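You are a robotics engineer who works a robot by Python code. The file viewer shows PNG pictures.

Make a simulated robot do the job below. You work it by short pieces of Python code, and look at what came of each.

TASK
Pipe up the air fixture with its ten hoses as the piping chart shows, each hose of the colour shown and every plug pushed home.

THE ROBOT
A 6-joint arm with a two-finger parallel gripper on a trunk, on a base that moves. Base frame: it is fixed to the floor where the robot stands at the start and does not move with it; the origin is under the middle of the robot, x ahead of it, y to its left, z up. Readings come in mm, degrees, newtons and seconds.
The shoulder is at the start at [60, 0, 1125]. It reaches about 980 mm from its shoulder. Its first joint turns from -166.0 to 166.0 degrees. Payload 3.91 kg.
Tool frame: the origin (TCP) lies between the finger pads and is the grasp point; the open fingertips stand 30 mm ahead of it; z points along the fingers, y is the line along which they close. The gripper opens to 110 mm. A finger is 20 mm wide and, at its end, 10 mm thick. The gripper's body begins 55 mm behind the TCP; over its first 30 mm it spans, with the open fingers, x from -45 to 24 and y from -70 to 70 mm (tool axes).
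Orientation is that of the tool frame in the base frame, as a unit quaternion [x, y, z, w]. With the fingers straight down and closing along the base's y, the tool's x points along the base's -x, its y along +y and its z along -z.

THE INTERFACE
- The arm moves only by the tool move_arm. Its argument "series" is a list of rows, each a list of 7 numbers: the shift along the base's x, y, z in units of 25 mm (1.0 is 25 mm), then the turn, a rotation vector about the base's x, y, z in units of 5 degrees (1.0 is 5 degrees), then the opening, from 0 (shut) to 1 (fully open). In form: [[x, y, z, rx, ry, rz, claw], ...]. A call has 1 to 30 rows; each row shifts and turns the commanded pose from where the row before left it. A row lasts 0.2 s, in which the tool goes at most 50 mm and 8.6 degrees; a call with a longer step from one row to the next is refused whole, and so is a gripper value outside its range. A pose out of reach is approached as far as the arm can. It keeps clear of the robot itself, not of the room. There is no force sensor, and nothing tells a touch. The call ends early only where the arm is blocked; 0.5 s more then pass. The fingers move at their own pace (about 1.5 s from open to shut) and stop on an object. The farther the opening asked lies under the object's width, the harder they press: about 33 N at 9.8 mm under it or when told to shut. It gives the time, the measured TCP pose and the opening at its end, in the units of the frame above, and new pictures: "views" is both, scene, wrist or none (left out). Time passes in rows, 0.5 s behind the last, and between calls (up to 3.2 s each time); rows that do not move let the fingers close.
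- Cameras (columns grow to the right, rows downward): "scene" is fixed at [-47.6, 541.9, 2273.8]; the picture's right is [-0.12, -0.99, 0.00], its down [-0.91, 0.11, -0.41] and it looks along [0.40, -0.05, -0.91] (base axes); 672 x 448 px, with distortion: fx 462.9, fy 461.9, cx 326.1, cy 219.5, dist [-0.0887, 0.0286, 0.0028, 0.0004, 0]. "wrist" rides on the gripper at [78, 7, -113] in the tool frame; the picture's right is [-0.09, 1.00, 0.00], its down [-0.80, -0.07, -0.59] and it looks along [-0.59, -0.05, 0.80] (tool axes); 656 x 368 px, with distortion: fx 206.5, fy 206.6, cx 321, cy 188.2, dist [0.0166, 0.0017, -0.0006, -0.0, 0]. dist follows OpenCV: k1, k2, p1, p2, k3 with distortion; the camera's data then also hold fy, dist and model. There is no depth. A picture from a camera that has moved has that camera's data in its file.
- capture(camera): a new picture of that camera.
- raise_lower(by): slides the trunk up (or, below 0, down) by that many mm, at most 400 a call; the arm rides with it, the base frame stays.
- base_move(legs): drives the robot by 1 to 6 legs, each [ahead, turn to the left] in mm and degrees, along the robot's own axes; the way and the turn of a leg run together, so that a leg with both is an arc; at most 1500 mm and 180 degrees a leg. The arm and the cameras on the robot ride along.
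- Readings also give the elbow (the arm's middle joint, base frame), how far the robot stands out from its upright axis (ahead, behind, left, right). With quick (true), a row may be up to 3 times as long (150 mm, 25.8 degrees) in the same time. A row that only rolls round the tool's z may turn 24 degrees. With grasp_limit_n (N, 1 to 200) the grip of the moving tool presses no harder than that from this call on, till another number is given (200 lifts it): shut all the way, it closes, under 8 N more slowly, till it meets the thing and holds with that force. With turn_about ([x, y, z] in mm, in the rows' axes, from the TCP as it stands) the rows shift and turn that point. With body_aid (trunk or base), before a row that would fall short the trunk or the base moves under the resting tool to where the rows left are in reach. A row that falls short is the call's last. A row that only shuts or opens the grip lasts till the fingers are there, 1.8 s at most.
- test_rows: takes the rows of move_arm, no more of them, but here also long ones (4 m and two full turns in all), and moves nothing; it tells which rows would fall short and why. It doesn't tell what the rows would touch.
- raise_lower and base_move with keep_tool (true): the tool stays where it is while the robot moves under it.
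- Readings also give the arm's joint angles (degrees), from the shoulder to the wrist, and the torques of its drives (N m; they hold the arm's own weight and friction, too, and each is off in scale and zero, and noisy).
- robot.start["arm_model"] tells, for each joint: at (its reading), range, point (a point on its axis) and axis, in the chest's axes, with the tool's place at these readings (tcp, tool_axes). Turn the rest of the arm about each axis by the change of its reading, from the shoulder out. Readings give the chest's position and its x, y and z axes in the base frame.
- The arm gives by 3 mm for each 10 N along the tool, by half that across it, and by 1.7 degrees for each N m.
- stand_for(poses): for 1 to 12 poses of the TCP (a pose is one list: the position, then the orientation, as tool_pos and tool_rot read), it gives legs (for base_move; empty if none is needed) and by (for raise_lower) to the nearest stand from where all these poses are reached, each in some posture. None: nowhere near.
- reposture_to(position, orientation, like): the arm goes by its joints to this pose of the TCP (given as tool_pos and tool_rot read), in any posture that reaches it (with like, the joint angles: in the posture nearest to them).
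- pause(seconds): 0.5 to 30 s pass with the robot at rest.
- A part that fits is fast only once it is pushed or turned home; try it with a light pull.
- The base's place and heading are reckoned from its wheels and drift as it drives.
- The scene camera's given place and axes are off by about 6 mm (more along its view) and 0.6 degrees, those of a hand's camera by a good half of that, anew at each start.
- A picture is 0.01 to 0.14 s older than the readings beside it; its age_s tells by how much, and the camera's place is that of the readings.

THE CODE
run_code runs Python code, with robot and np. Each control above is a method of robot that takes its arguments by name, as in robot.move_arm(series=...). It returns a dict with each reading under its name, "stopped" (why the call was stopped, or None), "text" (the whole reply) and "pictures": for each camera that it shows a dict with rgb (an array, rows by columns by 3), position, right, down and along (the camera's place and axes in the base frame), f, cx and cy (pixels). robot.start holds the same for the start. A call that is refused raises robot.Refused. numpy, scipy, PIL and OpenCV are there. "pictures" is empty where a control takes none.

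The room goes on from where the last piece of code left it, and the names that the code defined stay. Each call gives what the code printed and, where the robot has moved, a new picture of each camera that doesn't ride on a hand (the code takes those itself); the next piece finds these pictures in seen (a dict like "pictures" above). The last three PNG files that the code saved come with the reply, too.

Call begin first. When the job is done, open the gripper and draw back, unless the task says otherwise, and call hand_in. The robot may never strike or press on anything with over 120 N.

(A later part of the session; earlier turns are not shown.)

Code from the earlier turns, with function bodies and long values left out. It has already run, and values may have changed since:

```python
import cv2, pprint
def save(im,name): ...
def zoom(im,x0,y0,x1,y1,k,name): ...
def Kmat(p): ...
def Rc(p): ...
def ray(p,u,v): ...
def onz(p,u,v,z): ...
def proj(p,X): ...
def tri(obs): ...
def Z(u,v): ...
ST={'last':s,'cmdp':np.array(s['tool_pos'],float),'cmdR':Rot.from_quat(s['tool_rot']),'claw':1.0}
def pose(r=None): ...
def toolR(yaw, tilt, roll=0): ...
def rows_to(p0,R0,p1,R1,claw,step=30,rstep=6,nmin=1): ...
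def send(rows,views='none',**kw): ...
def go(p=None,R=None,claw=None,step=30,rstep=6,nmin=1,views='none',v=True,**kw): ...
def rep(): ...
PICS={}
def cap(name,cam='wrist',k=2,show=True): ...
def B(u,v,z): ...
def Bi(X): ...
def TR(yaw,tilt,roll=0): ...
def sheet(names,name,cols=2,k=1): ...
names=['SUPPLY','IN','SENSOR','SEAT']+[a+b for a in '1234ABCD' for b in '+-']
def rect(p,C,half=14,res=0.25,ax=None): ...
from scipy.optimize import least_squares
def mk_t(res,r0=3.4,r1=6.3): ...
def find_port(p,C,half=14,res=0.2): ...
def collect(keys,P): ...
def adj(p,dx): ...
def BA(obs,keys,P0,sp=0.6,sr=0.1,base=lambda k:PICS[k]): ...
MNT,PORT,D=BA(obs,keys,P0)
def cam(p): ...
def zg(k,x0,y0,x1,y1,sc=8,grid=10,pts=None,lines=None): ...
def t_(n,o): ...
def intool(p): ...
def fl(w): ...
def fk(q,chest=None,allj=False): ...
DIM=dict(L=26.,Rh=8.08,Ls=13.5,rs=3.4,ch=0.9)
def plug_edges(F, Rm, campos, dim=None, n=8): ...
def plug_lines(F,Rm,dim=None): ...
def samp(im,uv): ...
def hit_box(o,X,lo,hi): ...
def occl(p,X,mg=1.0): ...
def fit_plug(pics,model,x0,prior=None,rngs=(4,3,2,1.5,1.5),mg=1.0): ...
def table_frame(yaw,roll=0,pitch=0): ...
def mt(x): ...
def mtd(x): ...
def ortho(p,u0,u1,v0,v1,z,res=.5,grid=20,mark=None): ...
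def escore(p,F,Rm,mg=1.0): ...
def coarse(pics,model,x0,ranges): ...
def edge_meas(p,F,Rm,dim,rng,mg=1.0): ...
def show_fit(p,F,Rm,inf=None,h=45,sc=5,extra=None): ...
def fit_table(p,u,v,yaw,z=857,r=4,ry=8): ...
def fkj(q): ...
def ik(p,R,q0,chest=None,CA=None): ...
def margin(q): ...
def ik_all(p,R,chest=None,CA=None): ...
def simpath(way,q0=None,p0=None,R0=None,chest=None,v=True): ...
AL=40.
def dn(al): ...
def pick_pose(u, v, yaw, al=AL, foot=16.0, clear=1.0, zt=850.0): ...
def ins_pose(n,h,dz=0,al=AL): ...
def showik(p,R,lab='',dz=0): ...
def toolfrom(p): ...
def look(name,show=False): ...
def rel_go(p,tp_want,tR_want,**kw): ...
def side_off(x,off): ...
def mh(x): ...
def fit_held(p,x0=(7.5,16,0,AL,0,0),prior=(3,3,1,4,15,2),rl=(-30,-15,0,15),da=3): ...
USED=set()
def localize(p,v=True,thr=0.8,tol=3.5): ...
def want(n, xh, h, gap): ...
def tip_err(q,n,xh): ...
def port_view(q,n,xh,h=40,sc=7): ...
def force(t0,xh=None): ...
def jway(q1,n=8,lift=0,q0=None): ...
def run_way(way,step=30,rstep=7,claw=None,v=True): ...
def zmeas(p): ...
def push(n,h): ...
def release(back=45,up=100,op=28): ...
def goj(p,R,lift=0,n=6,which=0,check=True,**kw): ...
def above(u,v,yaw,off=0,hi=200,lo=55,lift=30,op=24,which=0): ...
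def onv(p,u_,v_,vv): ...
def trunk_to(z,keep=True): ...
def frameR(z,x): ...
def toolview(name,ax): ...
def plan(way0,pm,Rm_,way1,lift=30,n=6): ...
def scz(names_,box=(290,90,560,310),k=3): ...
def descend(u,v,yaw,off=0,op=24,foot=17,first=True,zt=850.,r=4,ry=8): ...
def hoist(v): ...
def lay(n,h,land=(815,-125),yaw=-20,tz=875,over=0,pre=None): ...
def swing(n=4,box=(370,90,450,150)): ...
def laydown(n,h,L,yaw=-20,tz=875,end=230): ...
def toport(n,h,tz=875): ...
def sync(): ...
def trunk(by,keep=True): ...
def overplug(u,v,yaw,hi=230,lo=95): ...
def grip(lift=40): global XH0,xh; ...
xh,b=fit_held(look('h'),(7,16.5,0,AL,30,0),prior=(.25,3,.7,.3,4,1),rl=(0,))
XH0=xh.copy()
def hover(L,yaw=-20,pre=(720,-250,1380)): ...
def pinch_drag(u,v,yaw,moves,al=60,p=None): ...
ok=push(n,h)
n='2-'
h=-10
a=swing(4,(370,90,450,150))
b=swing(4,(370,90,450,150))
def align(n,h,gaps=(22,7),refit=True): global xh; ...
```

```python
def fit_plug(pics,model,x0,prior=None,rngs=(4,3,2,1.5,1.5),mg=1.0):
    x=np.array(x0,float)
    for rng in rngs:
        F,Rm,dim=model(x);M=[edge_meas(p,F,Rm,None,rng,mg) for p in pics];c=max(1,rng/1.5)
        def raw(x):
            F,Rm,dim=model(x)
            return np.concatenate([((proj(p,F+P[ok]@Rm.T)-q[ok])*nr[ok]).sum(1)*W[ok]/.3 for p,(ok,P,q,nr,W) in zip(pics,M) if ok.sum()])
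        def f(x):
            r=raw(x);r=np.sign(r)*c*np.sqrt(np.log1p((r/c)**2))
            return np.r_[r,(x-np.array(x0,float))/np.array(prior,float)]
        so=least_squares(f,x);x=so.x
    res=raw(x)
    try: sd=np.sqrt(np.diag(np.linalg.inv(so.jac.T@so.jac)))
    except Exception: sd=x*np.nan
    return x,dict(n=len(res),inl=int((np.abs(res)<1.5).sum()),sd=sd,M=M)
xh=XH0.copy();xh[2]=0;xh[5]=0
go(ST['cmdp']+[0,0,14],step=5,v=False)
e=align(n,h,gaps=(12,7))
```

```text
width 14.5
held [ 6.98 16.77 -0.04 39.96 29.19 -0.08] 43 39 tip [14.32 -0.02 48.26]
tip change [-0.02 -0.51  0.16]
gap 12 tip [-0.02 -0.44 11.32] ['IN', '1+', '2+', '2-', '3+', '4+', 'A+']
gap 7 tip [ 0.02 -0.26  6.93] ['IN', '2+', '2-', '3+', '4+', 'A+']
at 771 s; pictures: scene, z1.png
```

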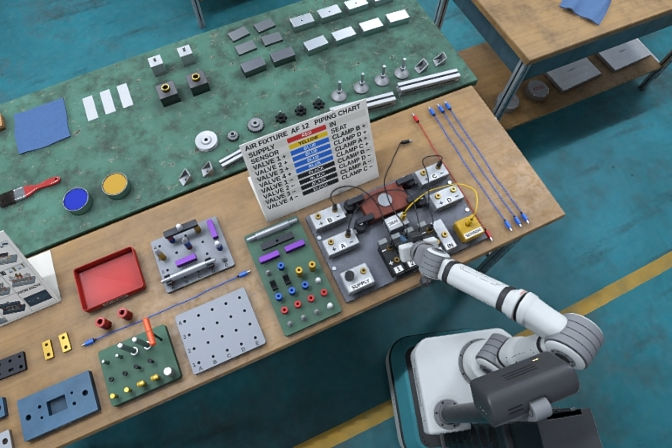

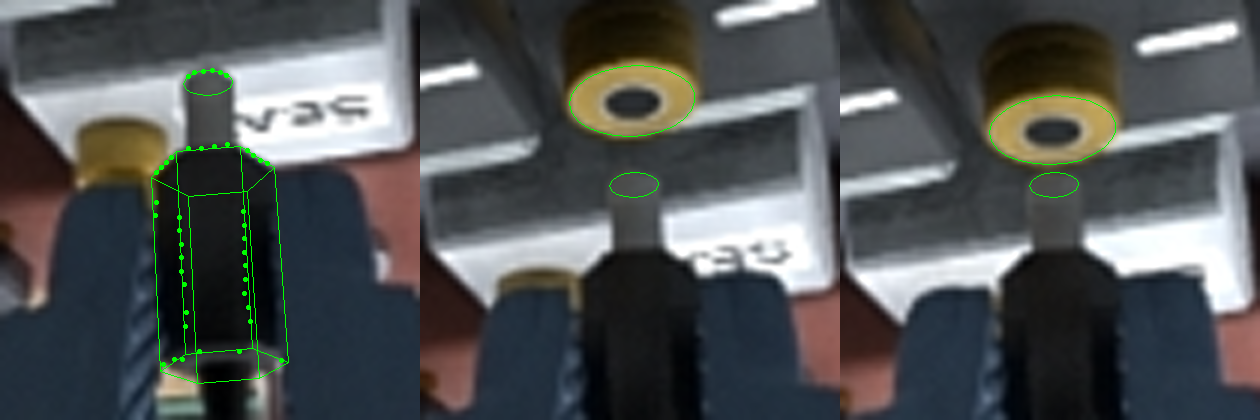

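```python
ok=push(n,h)
if ok:
    release();print(Bi(onz(cap('sc1','scene',show=False),405,141,857)))
    trunk_to(1125,False)
    pp,pR=pick_pose(825,-140,-30,al=60,foot=0,clear=0);goj(pp+[0,0,220],pR,claw=60/110,v=False);go(pp+[0,0,70],pR,step=15)
    p2=look('k6');save(ortho(p2,780,920,-220,-70,857,.2),'z.png')
```

```text
cmd -4.5 tip [ 0.57  0.17 -3.1 ] F [ 2.77 -0.65  1.03] w 14.5 6
cmd -20.0 tip [  0.43  -0.18 -13.38] F [ 6.92 -0.51 11.14] w 14.5 3
cmd -10.9 tip [  0.49  -0.11 -13.33] F [ 2.4   3.49 -5.54] w 14.5 4
cmd -17.4 tip [  0.38  -0.09 -13.3 ] F [5.74 0.15 8.47] w 14.5 3
LATCHED
[ 862.47 -120.76  857.  ]
t 784.4 p [ 397.6  220.1 1329.9] err [0. 0. 0.] rerr [0. 0. 0.] w 28.5 q [-44.1, -17.1, 0.0, 117.0, -29.2, 49.9, 49.2] chest [-0.2, 1.0, 1120.5]
[[519.0, 85.0, 1324.0], [593.0, 67.0, 1304.0], [664.0, 34.0, 1271.0], [729.0, -12.0, 1225.0], [782.0, -70.0, 1168.0], [820.0, -137.0, 1101.0]]
t 792.1 p [821.6 118.9 951.7] err [-1.74  1.85  0.94] rerr [0.33 0.13 0.14] w 59.5 q [-11.7, 56.1, 0.0, 69.2, -23.8, 29.1, -137.7] chest [-0.1, 0.9, 1120.5]
at 792 s; pictures: scene, z2.png, r1.png, z.png
```

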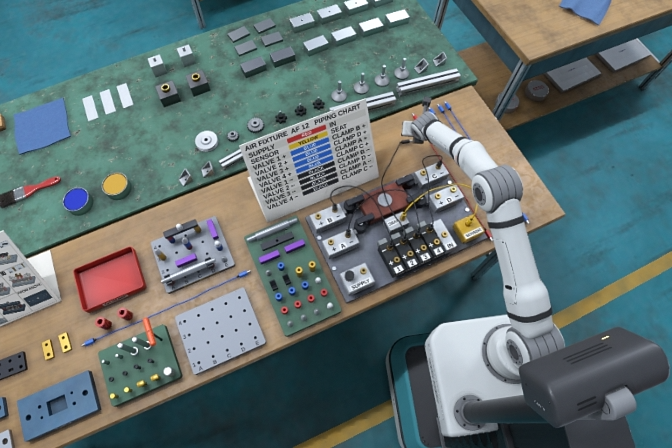

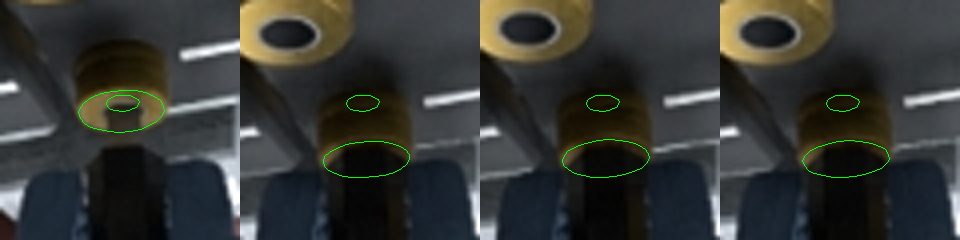

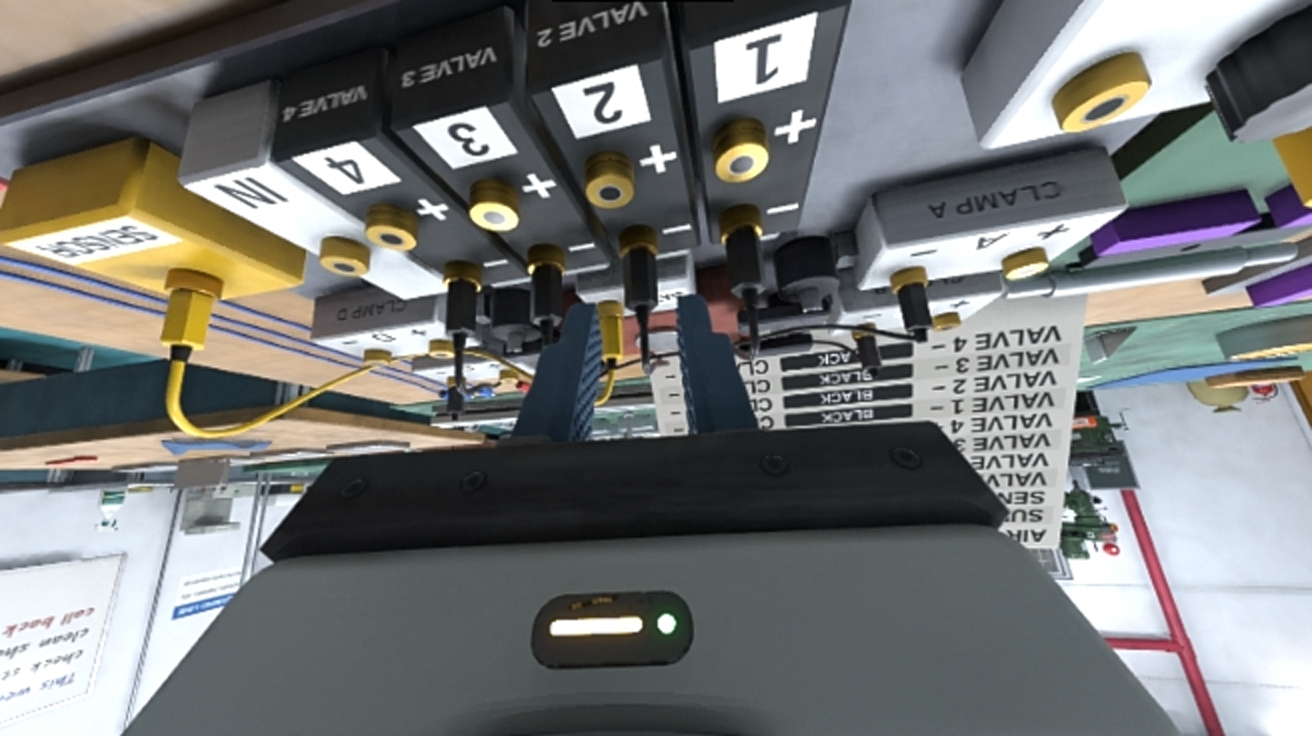

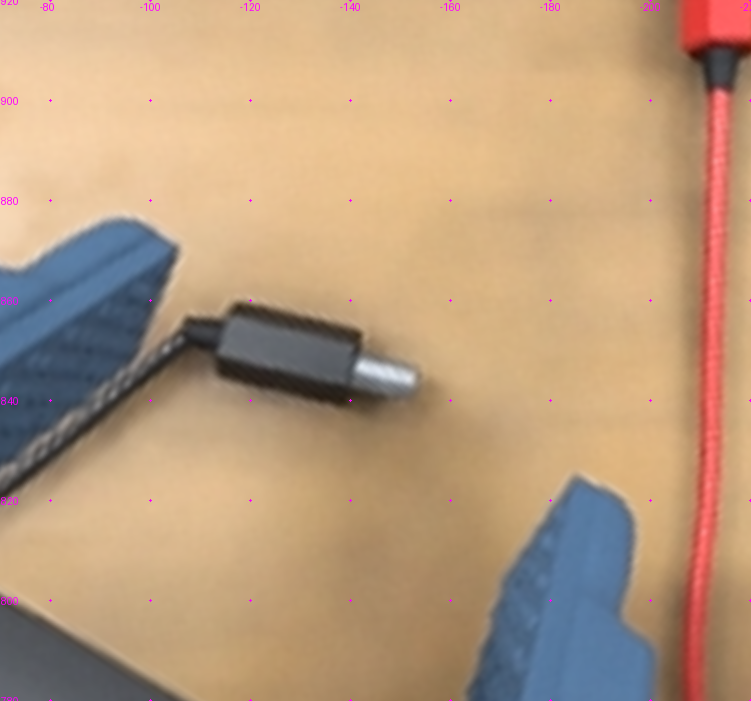

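```python
def corner_pose(cu,cv,yaw,al=70,side=1,clear=1.2):
    hv=np.array([np.cos(np.radians(yaw)),np.sin(np.radians(yaw))]);lf=np.array([-hv[1],hv[0]])
    c=np.array([cu,cv])-hv*20*np.sin(np.radians(al))-lf*side*10.7
    return pick_pose(c[0],c[1],yaw,al=al,foot=0,clear=clear)
tail=np.array([854,-107.]);way=[]
for a in(-122,-105,-90,-75,-60,-45):
    c=tail+41*np.array([np.cos(np.radians(a)),np.sin(np.radians(a))]);way.append(corner_pose(*c,-55))
print(simpath([(way[0][0]+[0,0,40],way[0][1])]+way))
go(way[0][0]+[0,0,40],way[0][1],claw=0.0,step=10);p=look('n1');tp,tR=toolfrom(p);bias=np.r_[(tp-ST['cmdp'])[:2],zmeas(p)-ST['cmdp'][2]];print(bias)
t0=np.array(ST['last']['joint torques'])
go(way[0][0]-bias,step=5);print(force(t0));a=look('n2')
run_way([(w[0]-bias,w[1]) for w in way[1:]],step=4);b=look('n3')
go(ST['cmdp']+B(-5,-4,0)+[0,0,5],v=False);go(ST['cmdp']+[0,0,50],step=10,claw=50/110);c=look('n4')
save(np.hstack([zg(k,240,60,420,230,3,0) for k in(a,b,c)]),'z1.png');save(ortho(c,800,940,-220,-70,857,.2),'z.png')
```

```text
q [ -13   64    0   55  -20   50 -118] margin 39 err 0.0 jump 5 min|q6| 33
  q [ -13   67    0   55  -21   47 -117] margin 51 err 0.0 jump 2 min|q6| 47
  q [ -13   70    0   50  -20   49 -118] margin 48 err 0.0 jump 2 min|q6| 48
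  q [ -13   72    0   45  -19   52 -119] margin 43 err 0.0 jump 3 min|q6| 50
  q [ -13   75    0   39  -19   55 -120] margin 37 err 0.0 jump 3 min|q6| 53
  q [ -13   78    0   32  -18   58 -121] margin 30 err 0.0 jump 4 min|q6| 56
  q [ -14   82    0   24  -17   62 -122] margin 22 err 0.0 jump 5 min|q6| 60
(np.True_, array([ -13.71,   81.92,    0.  ,   23.86,  -17.47,   62.46, -122.34]))
t 793.5 p [815.5 119.9 923.8] err [0.8  0.55 1.35] rerr [ 0.55 -0.15 -0.18] w 0.1 q [-13.0, 63.7, 0.0, 55.5, -19.8, 49.2, -117.9] chest [-0.0, 0.8, 1120.5]
[2.37 1.2  1.91]
t 795.6 p [814.4 119.6 882.4] err [2.07 1.45 1.86] rerr [ 0.32 -0.29  0.17] w 0.1 q [-13.0, 67.0, 0.0, 55.7, -21.1, 45.9, -116.4] chest [-0.0, 1.0, 1120.5]
[ 1.83 -0.38 -0.4 ]
t 799.3 p [856.3 138.8 881.7] err [-2.63 -0.18  1.16] rerr [ 0.22 -0.25  0.16] w 0.1 q [-13.7, 79.6, 0.0, 29.0, -17.7, 59.6, -121.5] chest [-0.3, 0.7, 1120.5]
t 801.5 p [855.5 133.9 936.4] err [0.13 0.24 0.86] rerr [ 0.43 -0.32  0.19] w 50.6 q [-13.3, 73.1, 0.0, 33.8, -17.2, 60.9, -122.5] chest [0.2, 0.9, 1120.5]
at 801 s; pictures: scene, z1.png, z.png
```

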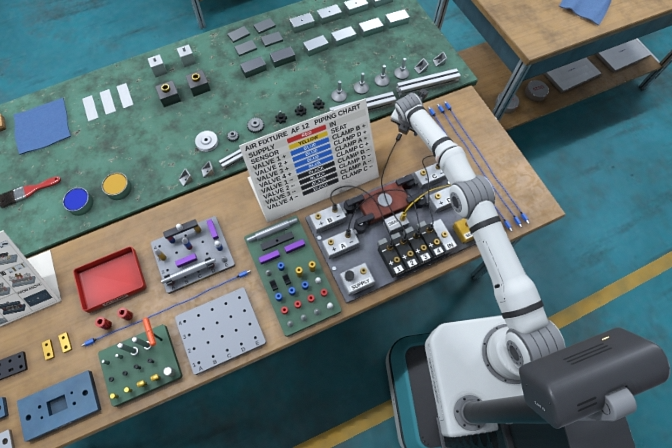

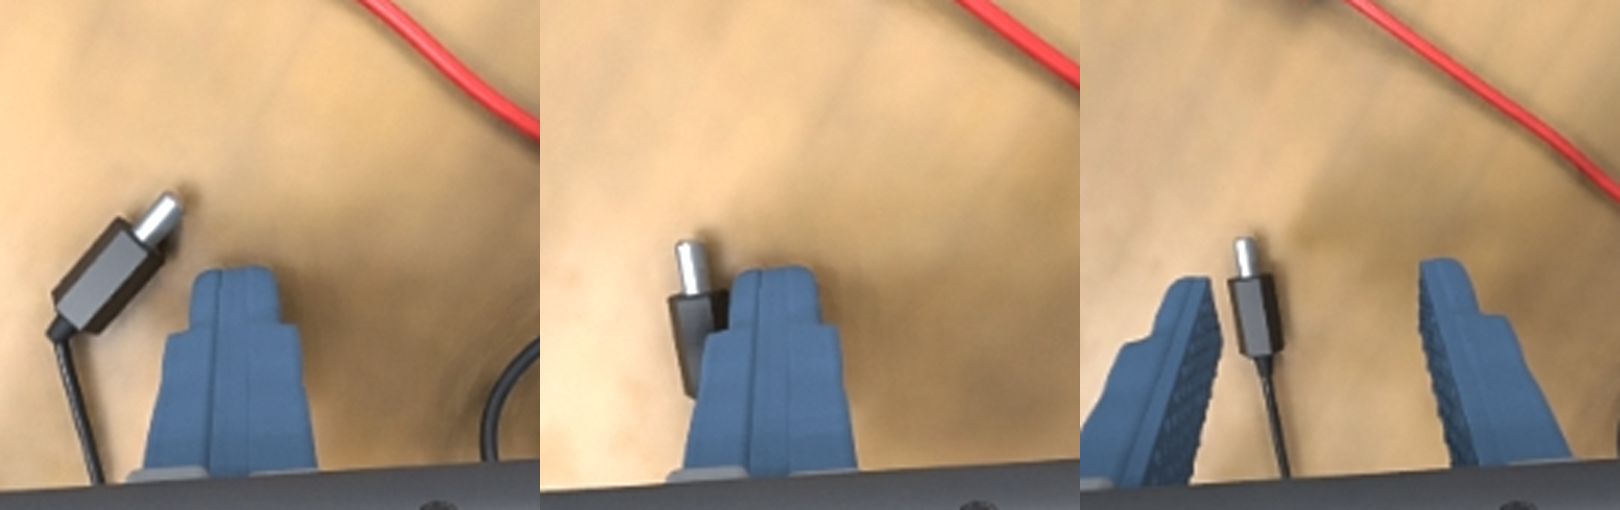

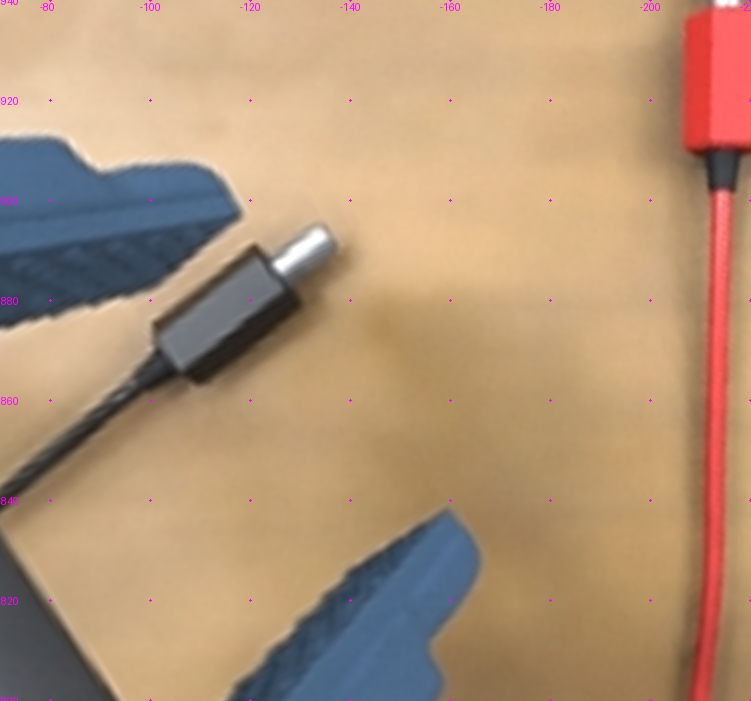

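```python
def eff(x,off,foot,tyaw):
    u,v=side_off(x,off)
    if tyaw is None: return u,v,x[3]
    a,b=np.radians(x[3]),np.radians(tyaw);return u-foot*np.cos(a)+foot*np.cos(b),v-foot*np.sin(a)+foot*np.sin(b),tyaw
def descend(u,v,yaw,off=0,op=24,foot=17,first=True,zt=850.,r=4,ry=8,tyaw=None):
    ims=[];p=look('d0');x=[u,v,zt+7,yaw]
    if first:
        x,inf=fit_table(p,u,v,yaw,z=zt+7,r=r,ry=ry);print('fit',x,inf['n'],inf['inl']);ims.append(show_fit(p,*mt(x)[:2],inf,45,4))
        if inf['inl']<40: save(np.hstack(ims),'z.png');raise RuntimeError('poor fit')
    for hgt,st in((16,10),(2.5,5)):
        pp,pR=pick_pose(*eff(x,off,foot,tyaw),foot=foot,clear=0,zt=zt);rel_go(p,pp+[0,0,hgt],pR,step=st,claw=op/110,v=False)
        p=look('d');xo=x;x,inf=fit_table(p,x[0],x[1],x[3],z=zt+7,r=3,ry=4);print('fit',x,inf['n'],inf['inl']);ims.append(show_fit(p,*mt(x)[:2],inf,45,4))
        if inf['inl']<25: save(np.hstack(ims),'z.png');raise RuntimeError('poor fit')
    pp,pR=pick_pose(*eff(x,off,foot,tyaw),foot=foot,clear=0,zt=zt);dl=pp-toolfrom(p)[0];dl[2]=pp[2]-zmeas(p);print('left to go',Bi(dl)-Bi([0,0,0]))
    t0=np.array(ST['last']['joint torques'])
    go(ST['cmdp']+dl+[0,0,-1.3],step=2,v=False)
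    for i in range(3):
        p=look('d');f=force(t0);ov=zmeas(p)-pp[2];print('touch F',f,'over bench %.1f'%ov)
        if f[2]>3 or i==2: break
        go(ST['cmdp']+[0,0,-1],v=False)
    ST['n0']=7.
    ims.append(show_fit(p,*mt(x)[:2],None,45,4));save(np.hstack(ims),'z.png')
    if ov>1.6 or f[2]<2: raise RuntimeError('not on the bench?')
    return x,f
pp,pR=pick_pose(*eff([885.5,-126,0,-51],0,17,-38));way=[(ST['cmdp']+[0,0,30],ST['cmdR']),(pp+[0,0,70],pR),(pp+[0,0,55],pR)];print(simpath(way+[(pp,pR)]))
run_way(way,step=10,rstep=4,claw=28/110)
x,f=descend(885.5,-126,-51,op=28,tyaw=-38)
grip()
```

```text
q [ -13   72    0   32  -17   64 -123] margin 30 err 0.0 jump 2 min|q6| 63
  q [-18  61   0  67 -75  30 -80] margin 38 err 0.0 jump 11 min|q6| 30
  q [-18  63   0  67 -76  30 -78] margin 55 err 0.0 jump 1 min|q6| 30
  q [-18  68   0  65 -82  29 -71] margin 50 err 0.0 jump 4 min|q6| 29
(np.True_, array([-18.46,  68.16,   0.  ,  64.77, -82.41,  29.02, -71.27]))
t 804.8 p [853.6 162.3 933.8] err [-0.6   0.32  0.78] rerr [ 0.2  -0.15  0.31] w 28.4 q [-18.5, 62.4, 0.0, 67.3, -77.1, 29.2, -77.5] chest [-0.0, 0.9, 1120.5]
fit [ 884.21 -126.71  857.    -51.64] 72 64
fit [ 884.39 -126.45  857.    -51.84] 68 61
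fit [ 883.56 -126.36  857.    -51.78] 65 59
left to go [-0.58 -0.12 -1.27]
touch F [ 3.08 -1.68  4.22] over bench 0.1
width 14.4
held [ 7.   18.31  0.06 39.98 28.39 -0.27] 51 48 sd [0.24 0.14 0.11 0.27 1.1  0.45] tip [15.33  0.13 49.42]
at 810 s; pictures: scene, z.png, z2.png
```

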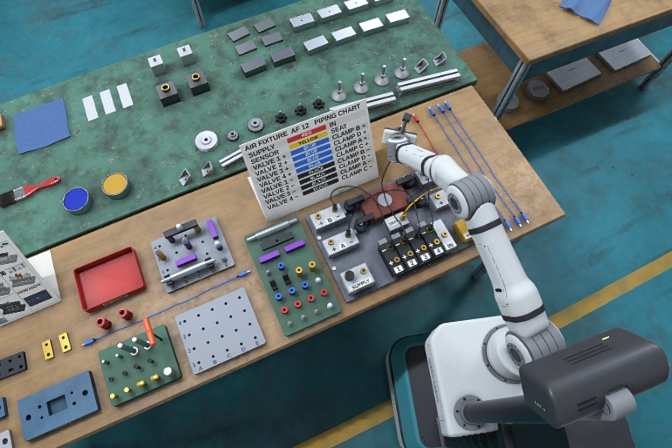

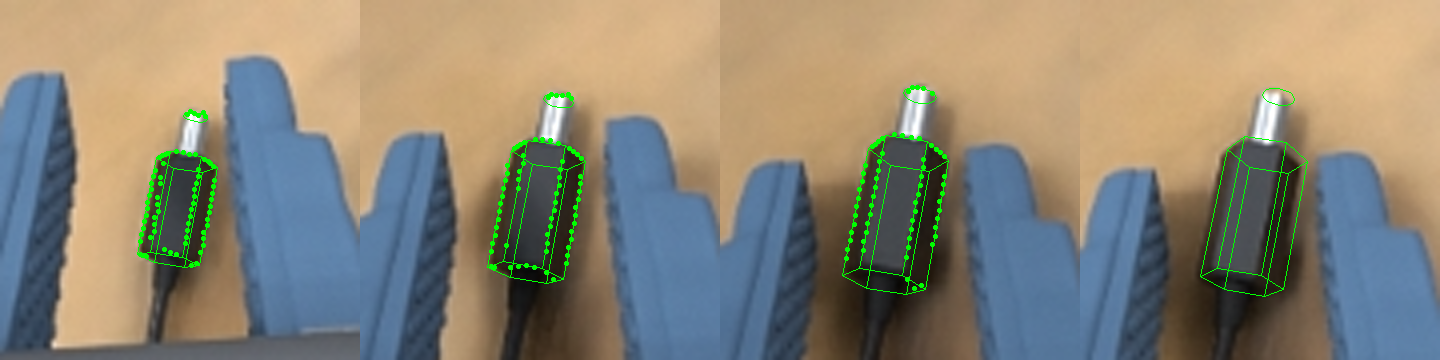

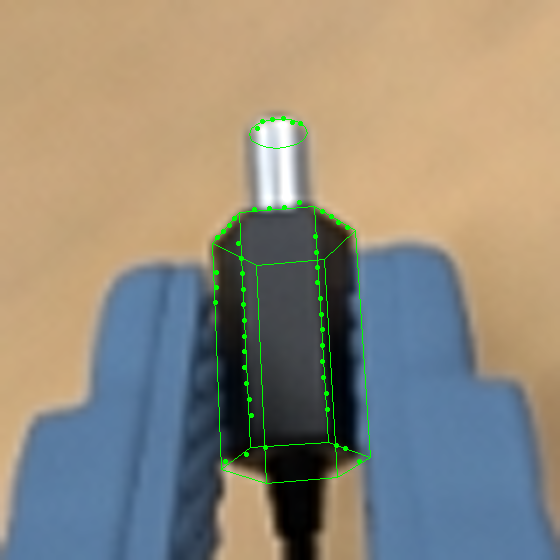

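```python
n='D-';h=85
pw,Rw=want(n,xh,h,60);showik(pw,Rw)
way=plan([(B(810,-130,1050),ST['cmdR'])],B(640,-220,1110),Rw,[(pw+[0,0,70],Rw),(pw,Rw)],lift=50)
run_way(way[:7],step=15,rstep=6);cap('sc1','scene',show=False);run_way(way[7:],step=12);look('k5',True);cap('sc2','scene',show=False);scz(['sc1','sc2'])
```

```text
[([12, 42, 90, 38, 72, -134], 37), ([12, 42, 90, -142, -72, 46], 21)]
[[810, -130, 1050], [767, -200, 1071], [718, -240, 1077], [676, -251, 1076], [648, -243, 1078], [638, -228, 1088], [640, -220, 1110], [588, -181, 1090], [588, -181, 1020]]
ok True [  12.   42.    0.   90.   38.   72. -134.]
t 818.8 p [ 676.   -17.  1110.5] err [-0.56 -0.7   0.5 ] rerr [ 0.13 -0.31 -0.4 ] w 14.4 q [12.8, 44.1, 0.0, 69.7, 36.0, 86.3, -124.2] chest [-0.0, 1.1, 1120.5]
t 821.6 p [ 614.4    5.2 1019.1] err [-1.    0.31 -1.27] rerr [ 0.21 -0.32 -0.59] w 14.4 q [12.2, 41.6, 0.0, 90.3, 38.4, 71.6, -134.7] chest [-0.2, 0.9, 1120.5]
at 822 s; pictures: scene, k5.png, z.png
```

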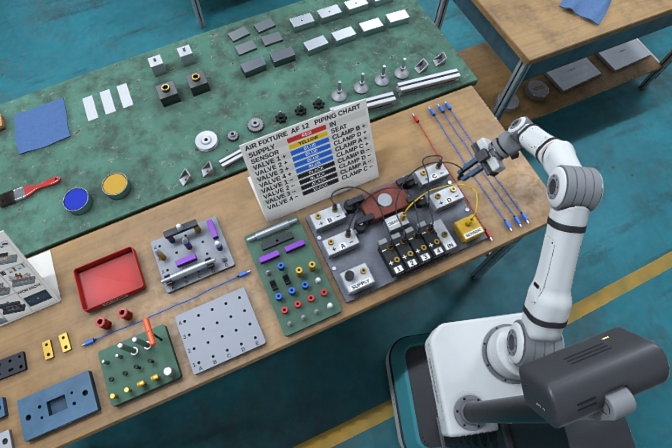

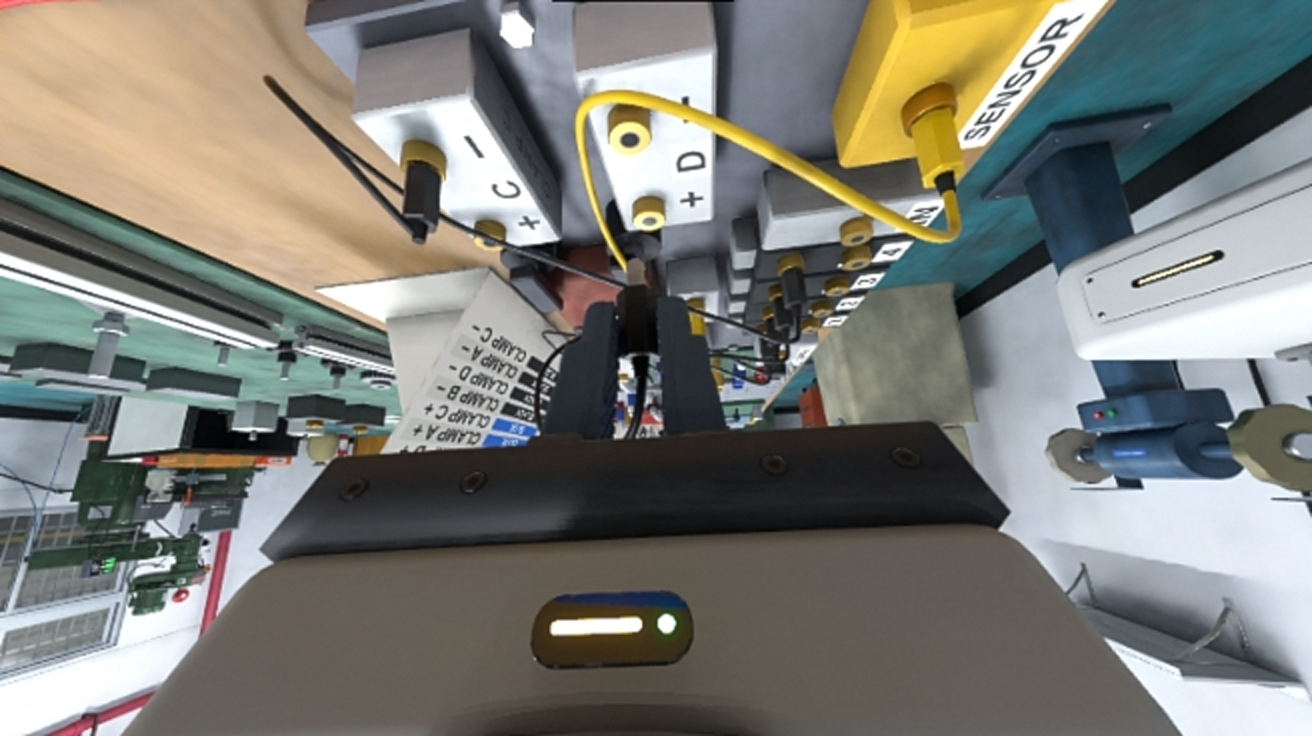

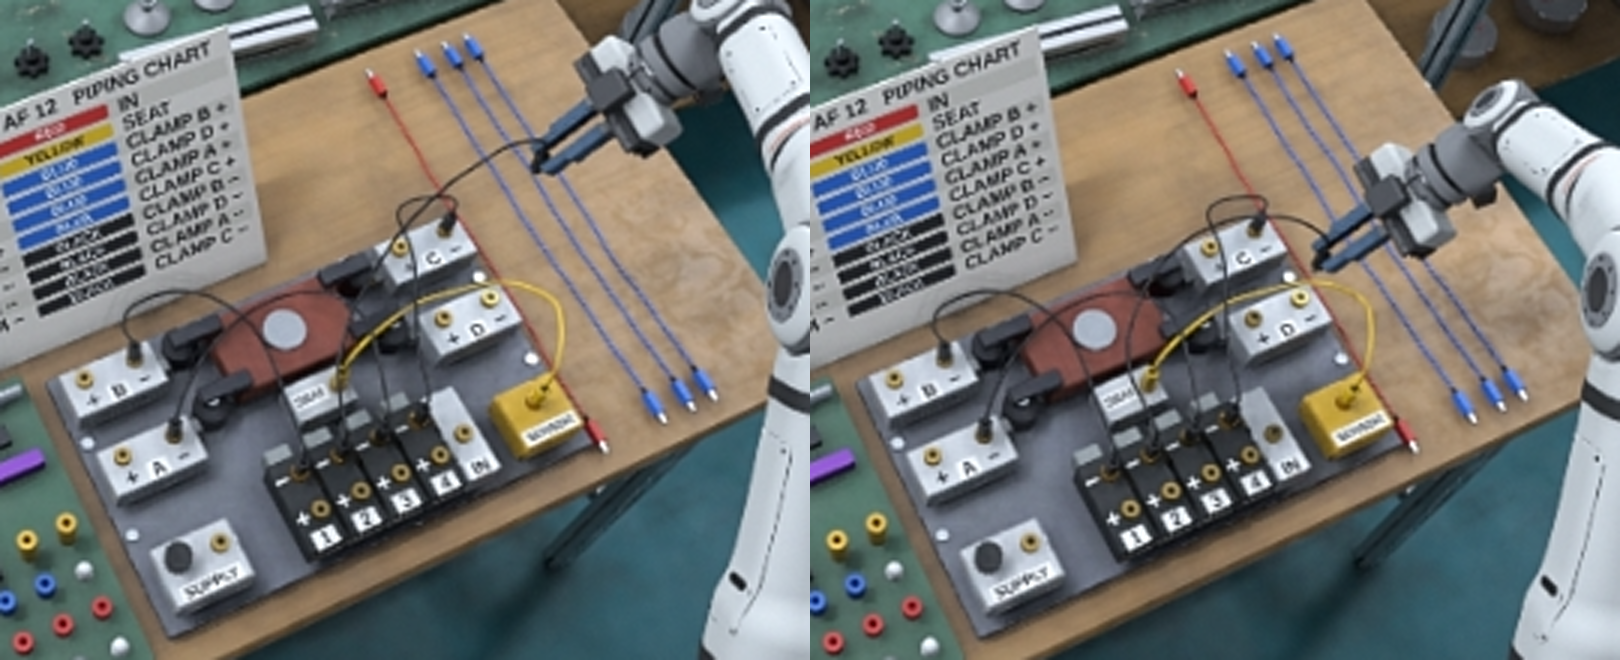

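```python
e=align(n,h);save(cv2.resize(PICS['al']['rgb'],None,fx=2,fy=2,interpolation=cv2.INTER_CUBIC),'z.png')
```

```text
width 14.4
held [ 7.06 18.53  0.06 40.13 28.47 -0.  ] 37 29 tip [15.55  0.06 49.53]
tip change [ 0.22 -0.07  0.11]
gap 22 tip [ 0.97  1.7  21.69] ['D-']
gap 7 tip [-0.75 -1.63  7.84] ['IN']
again tip [-0.62  0.56  5.53] ['IN']
again tip [0.41 0.4  6.15] ['IN', '4+']
at 825 s; pictures: scene, z1.png, z.png
```

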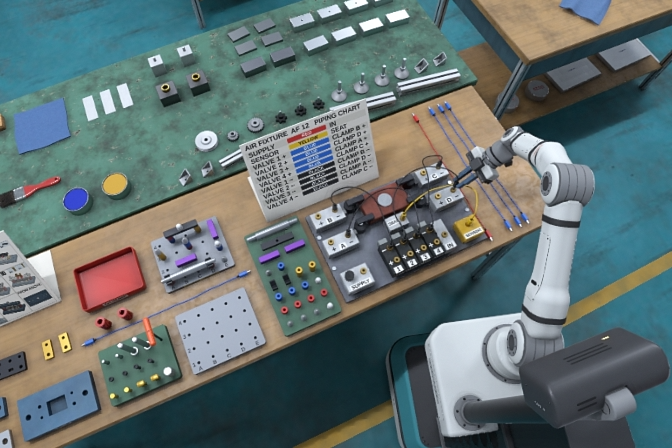

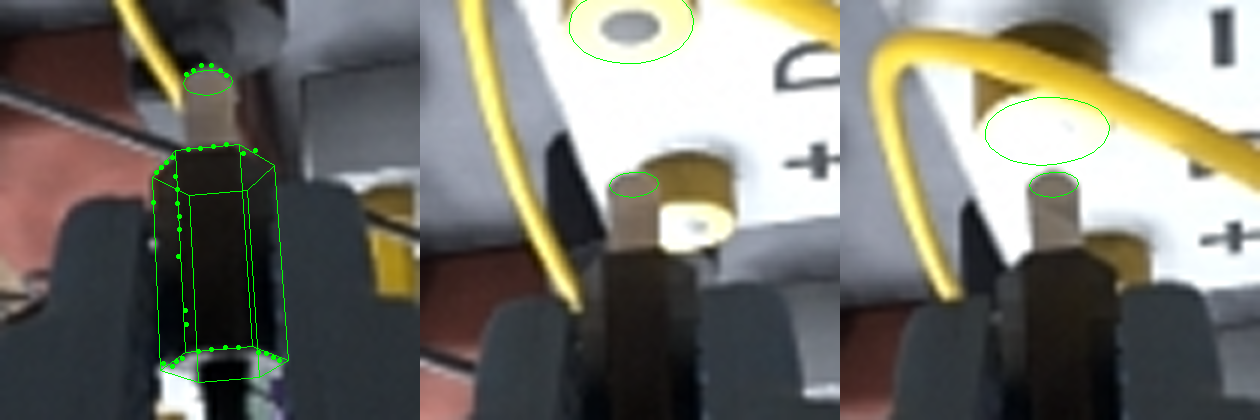

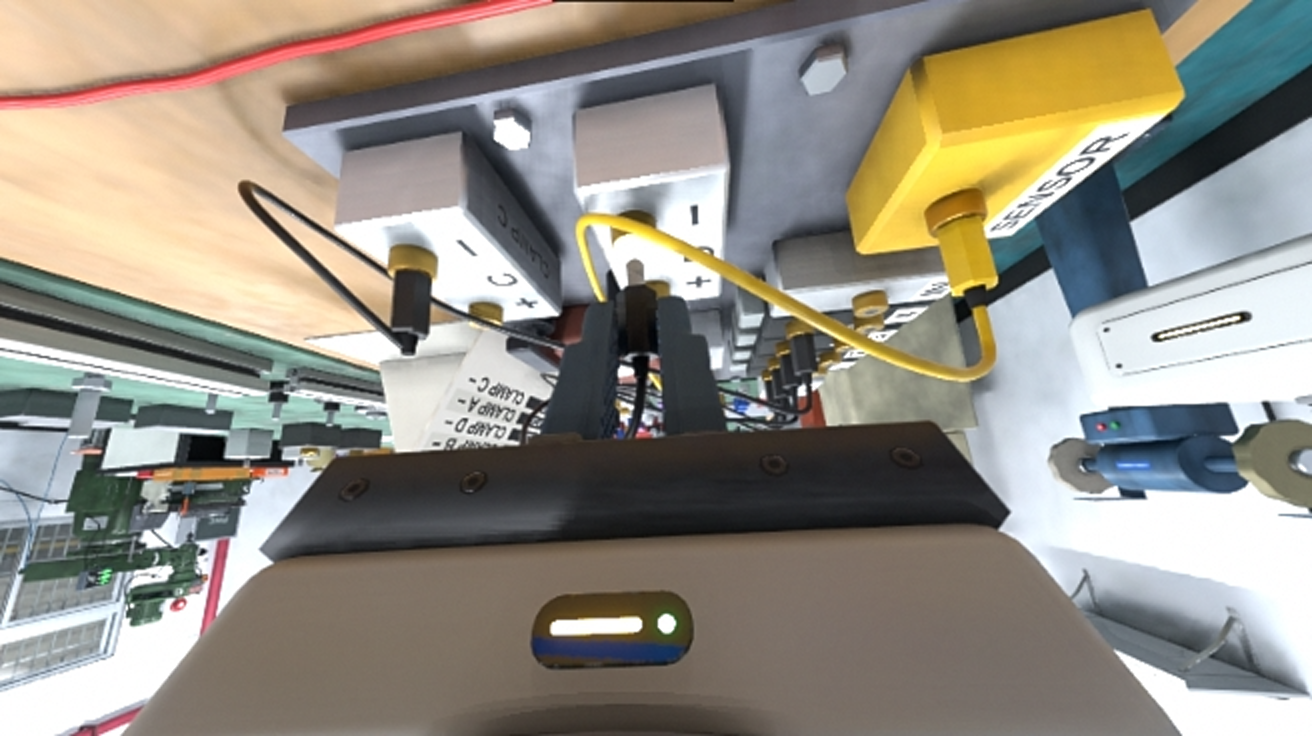

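```python
ok=push(n,h)
```

```text
cmd -4.5 tip [ 0.42  0.06 -3.73] F [-2.21 -0.16  2.53] w 14.4 1
cmd -20.0 tip [  0.82   0.02 -13.14] F [-0.08  1.29 18.97] w 14.4 0
cmd -10.6 tip [ -0.62   1.56 -13.74] F [-0.59 -0.47 -3.89] w 14.4 0
cmd -17.1 tip [ -0.36  -0.56 -13.32] F [ 1.09 -0.66  8.58] w 14.4 0
LATCHED
at 831 s; pictures: scene, z2.png
```

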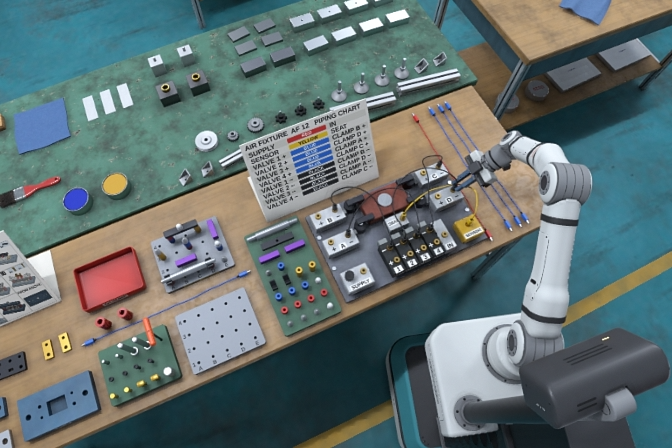

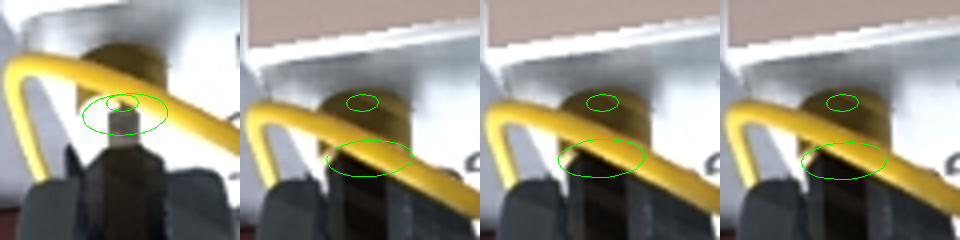

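```python
release(up=140)
goj(B(600,-20,1180),TR(0,-25));p=look('o3');save(ortho(p,380,820,-280,340,925,.5,40,mark=[Bi(PORT[k])[:2] for k in names if k not in USED]),'z.png')
```

```text
[[589.0, -175.0, 1125.0], [593.0, -142.0, 1133.0], [596.0, -110.0, 1142.0], [598.0, -80.0, 1152.0], [599.0, -50.0, 1165.0], [600.0, -20.0, 1180.0]]
t 839.4 p [ 577.7  162.6 1181.2] err [-0.29  0.34  1.2 ] rerr [-0.27 -0.26  0.16] w 28.5 q [-17.5, 35.2, 0.0, 69.8, -0.5, 99.8, -0.1] chest [-0.5, 0.2, 1120.5]
at 839 s; pictures: scene, r1.png, z.png
```

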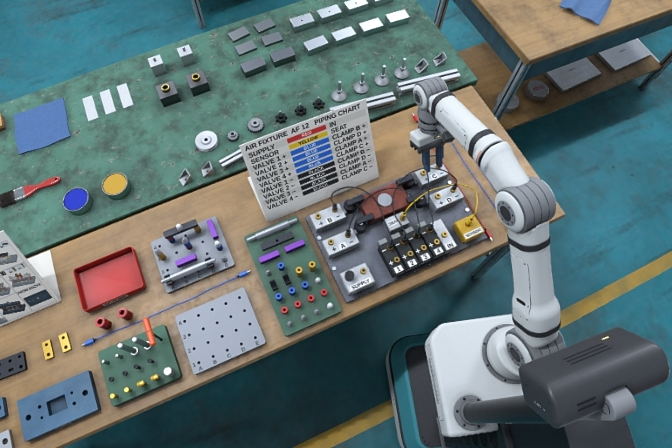

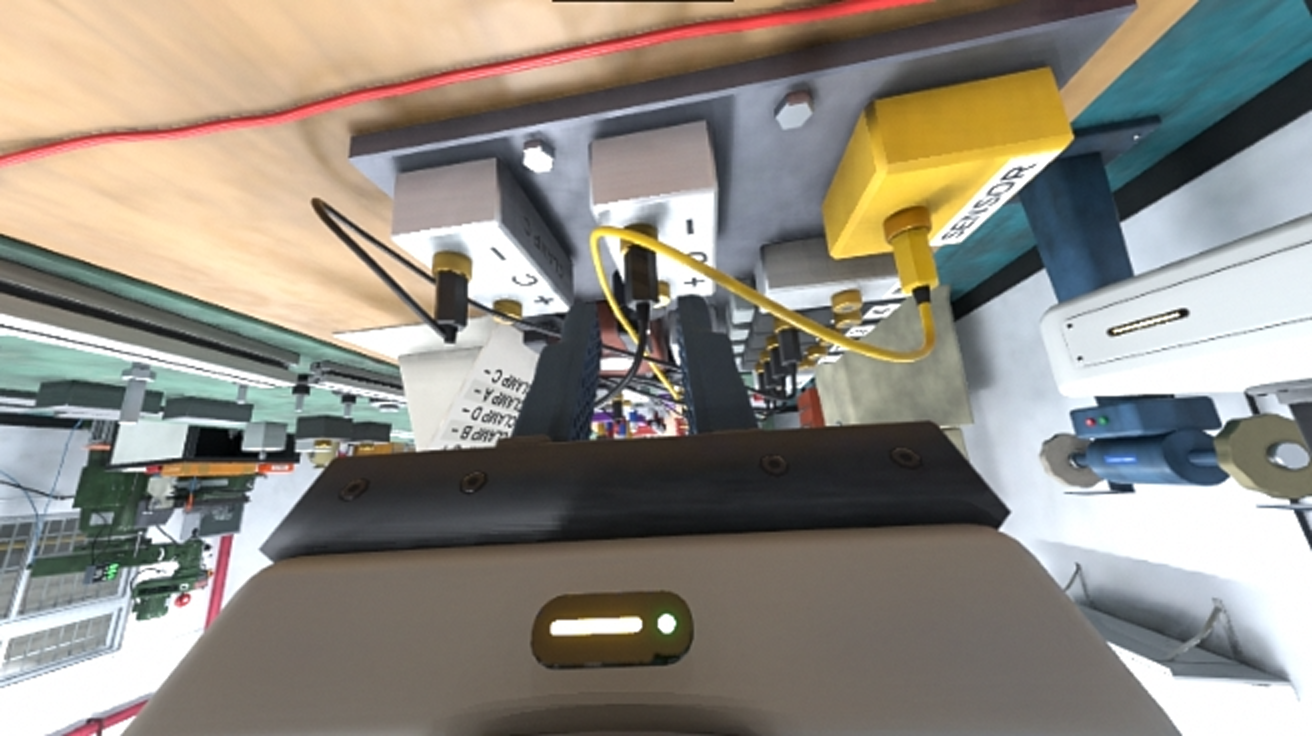

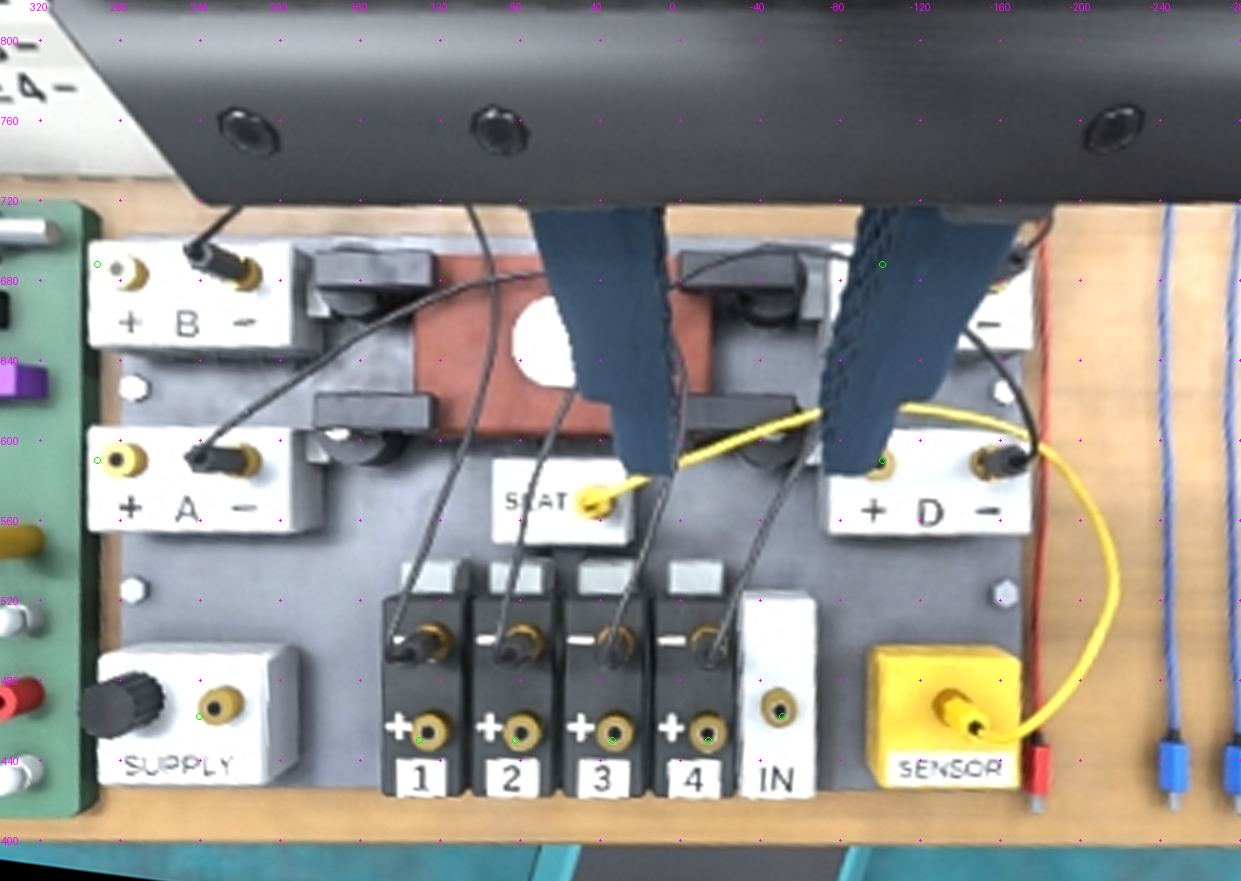

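```python
above(402,-287.5,180,hi=240,lift=30)
x,f=descend(402,-287.5,180)
grip();sync()
way=[(B(440,-287,1020),TR(0,-50)),(B(430,-287,1120),TR(0,-15)),(B(400,-285,1150),TR(-10,15))]
print(simpath(way));run_way(way,step=10,rstep=4);p=look('l1',True)
```

```text
[[583.0, -73.0, 1183.0], [561.0, -123.0, 1180.0], [535.0, -170.0, 1173.0], [505.0, -213.0, 1160.0], [471.0, -253.0, 1142.0], [434.0, -288.0, 1118.0]]
t 844.7 p [ 498.9 -144.2  932.9] err [-1.41 -1.21 -0.12] rerr [-0.15 -0.21  0.27] w 23.8 q [9.3, 52.5, 0.0, 89.8, -20.6, 84.5, -16.0] chest [-0.5, -0.2, 1120.5]
fit [ 403.11 -287.13  857.    180.9 ] 77 70
fit [ 404.24 -286.96  857.    179.6 ] 74 64
fit [ 402.28 -287.4   857.    179.99] 68 61
left to go [-0.1  -0.6  -2.71]
touch F [-0.65  0.35  2.92] over bench 0.0
touch F [-1.55  0.28  7.31] over bench 0.0
width 14.4
held [ 7.08 17.34  0.35 40.1  28.16 -1.19] 53 47 sd [0.24 0.14 0.1  0.27 0.97 0.37] tip [14.79  0.64 48.61]
  q [  9  45   0  89 -20  93 -19] margin 22 err 0.0 jump 2 min|q6| 86
  q [ 15  20   0 103  -8  71 -29] margin 25 err 0.0 jump 3 min|q6| 71
  q [ 24   3   0 120  11  45 -39] margin 27 err 0.0 jump 4 min|q6| 45
(np.True_, array([ 23.93,   2.89,   0.  , 120.16,  11.12,  44.61, -38.6 ]))
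t 856.6 p [ 468.2 -150.1 1148.4] err [ 0.77  0.69 -1.6 ] rerr [0.06 0.37 0.52] w 14.4 q [24.0, 3.1, 0.0, 120.1, 11.1, 44.9, -39.1] chest [-0.3, -0.2, 1120.5]
at 857 s; pictures: scene, z.png, z2.png, l1.png
```

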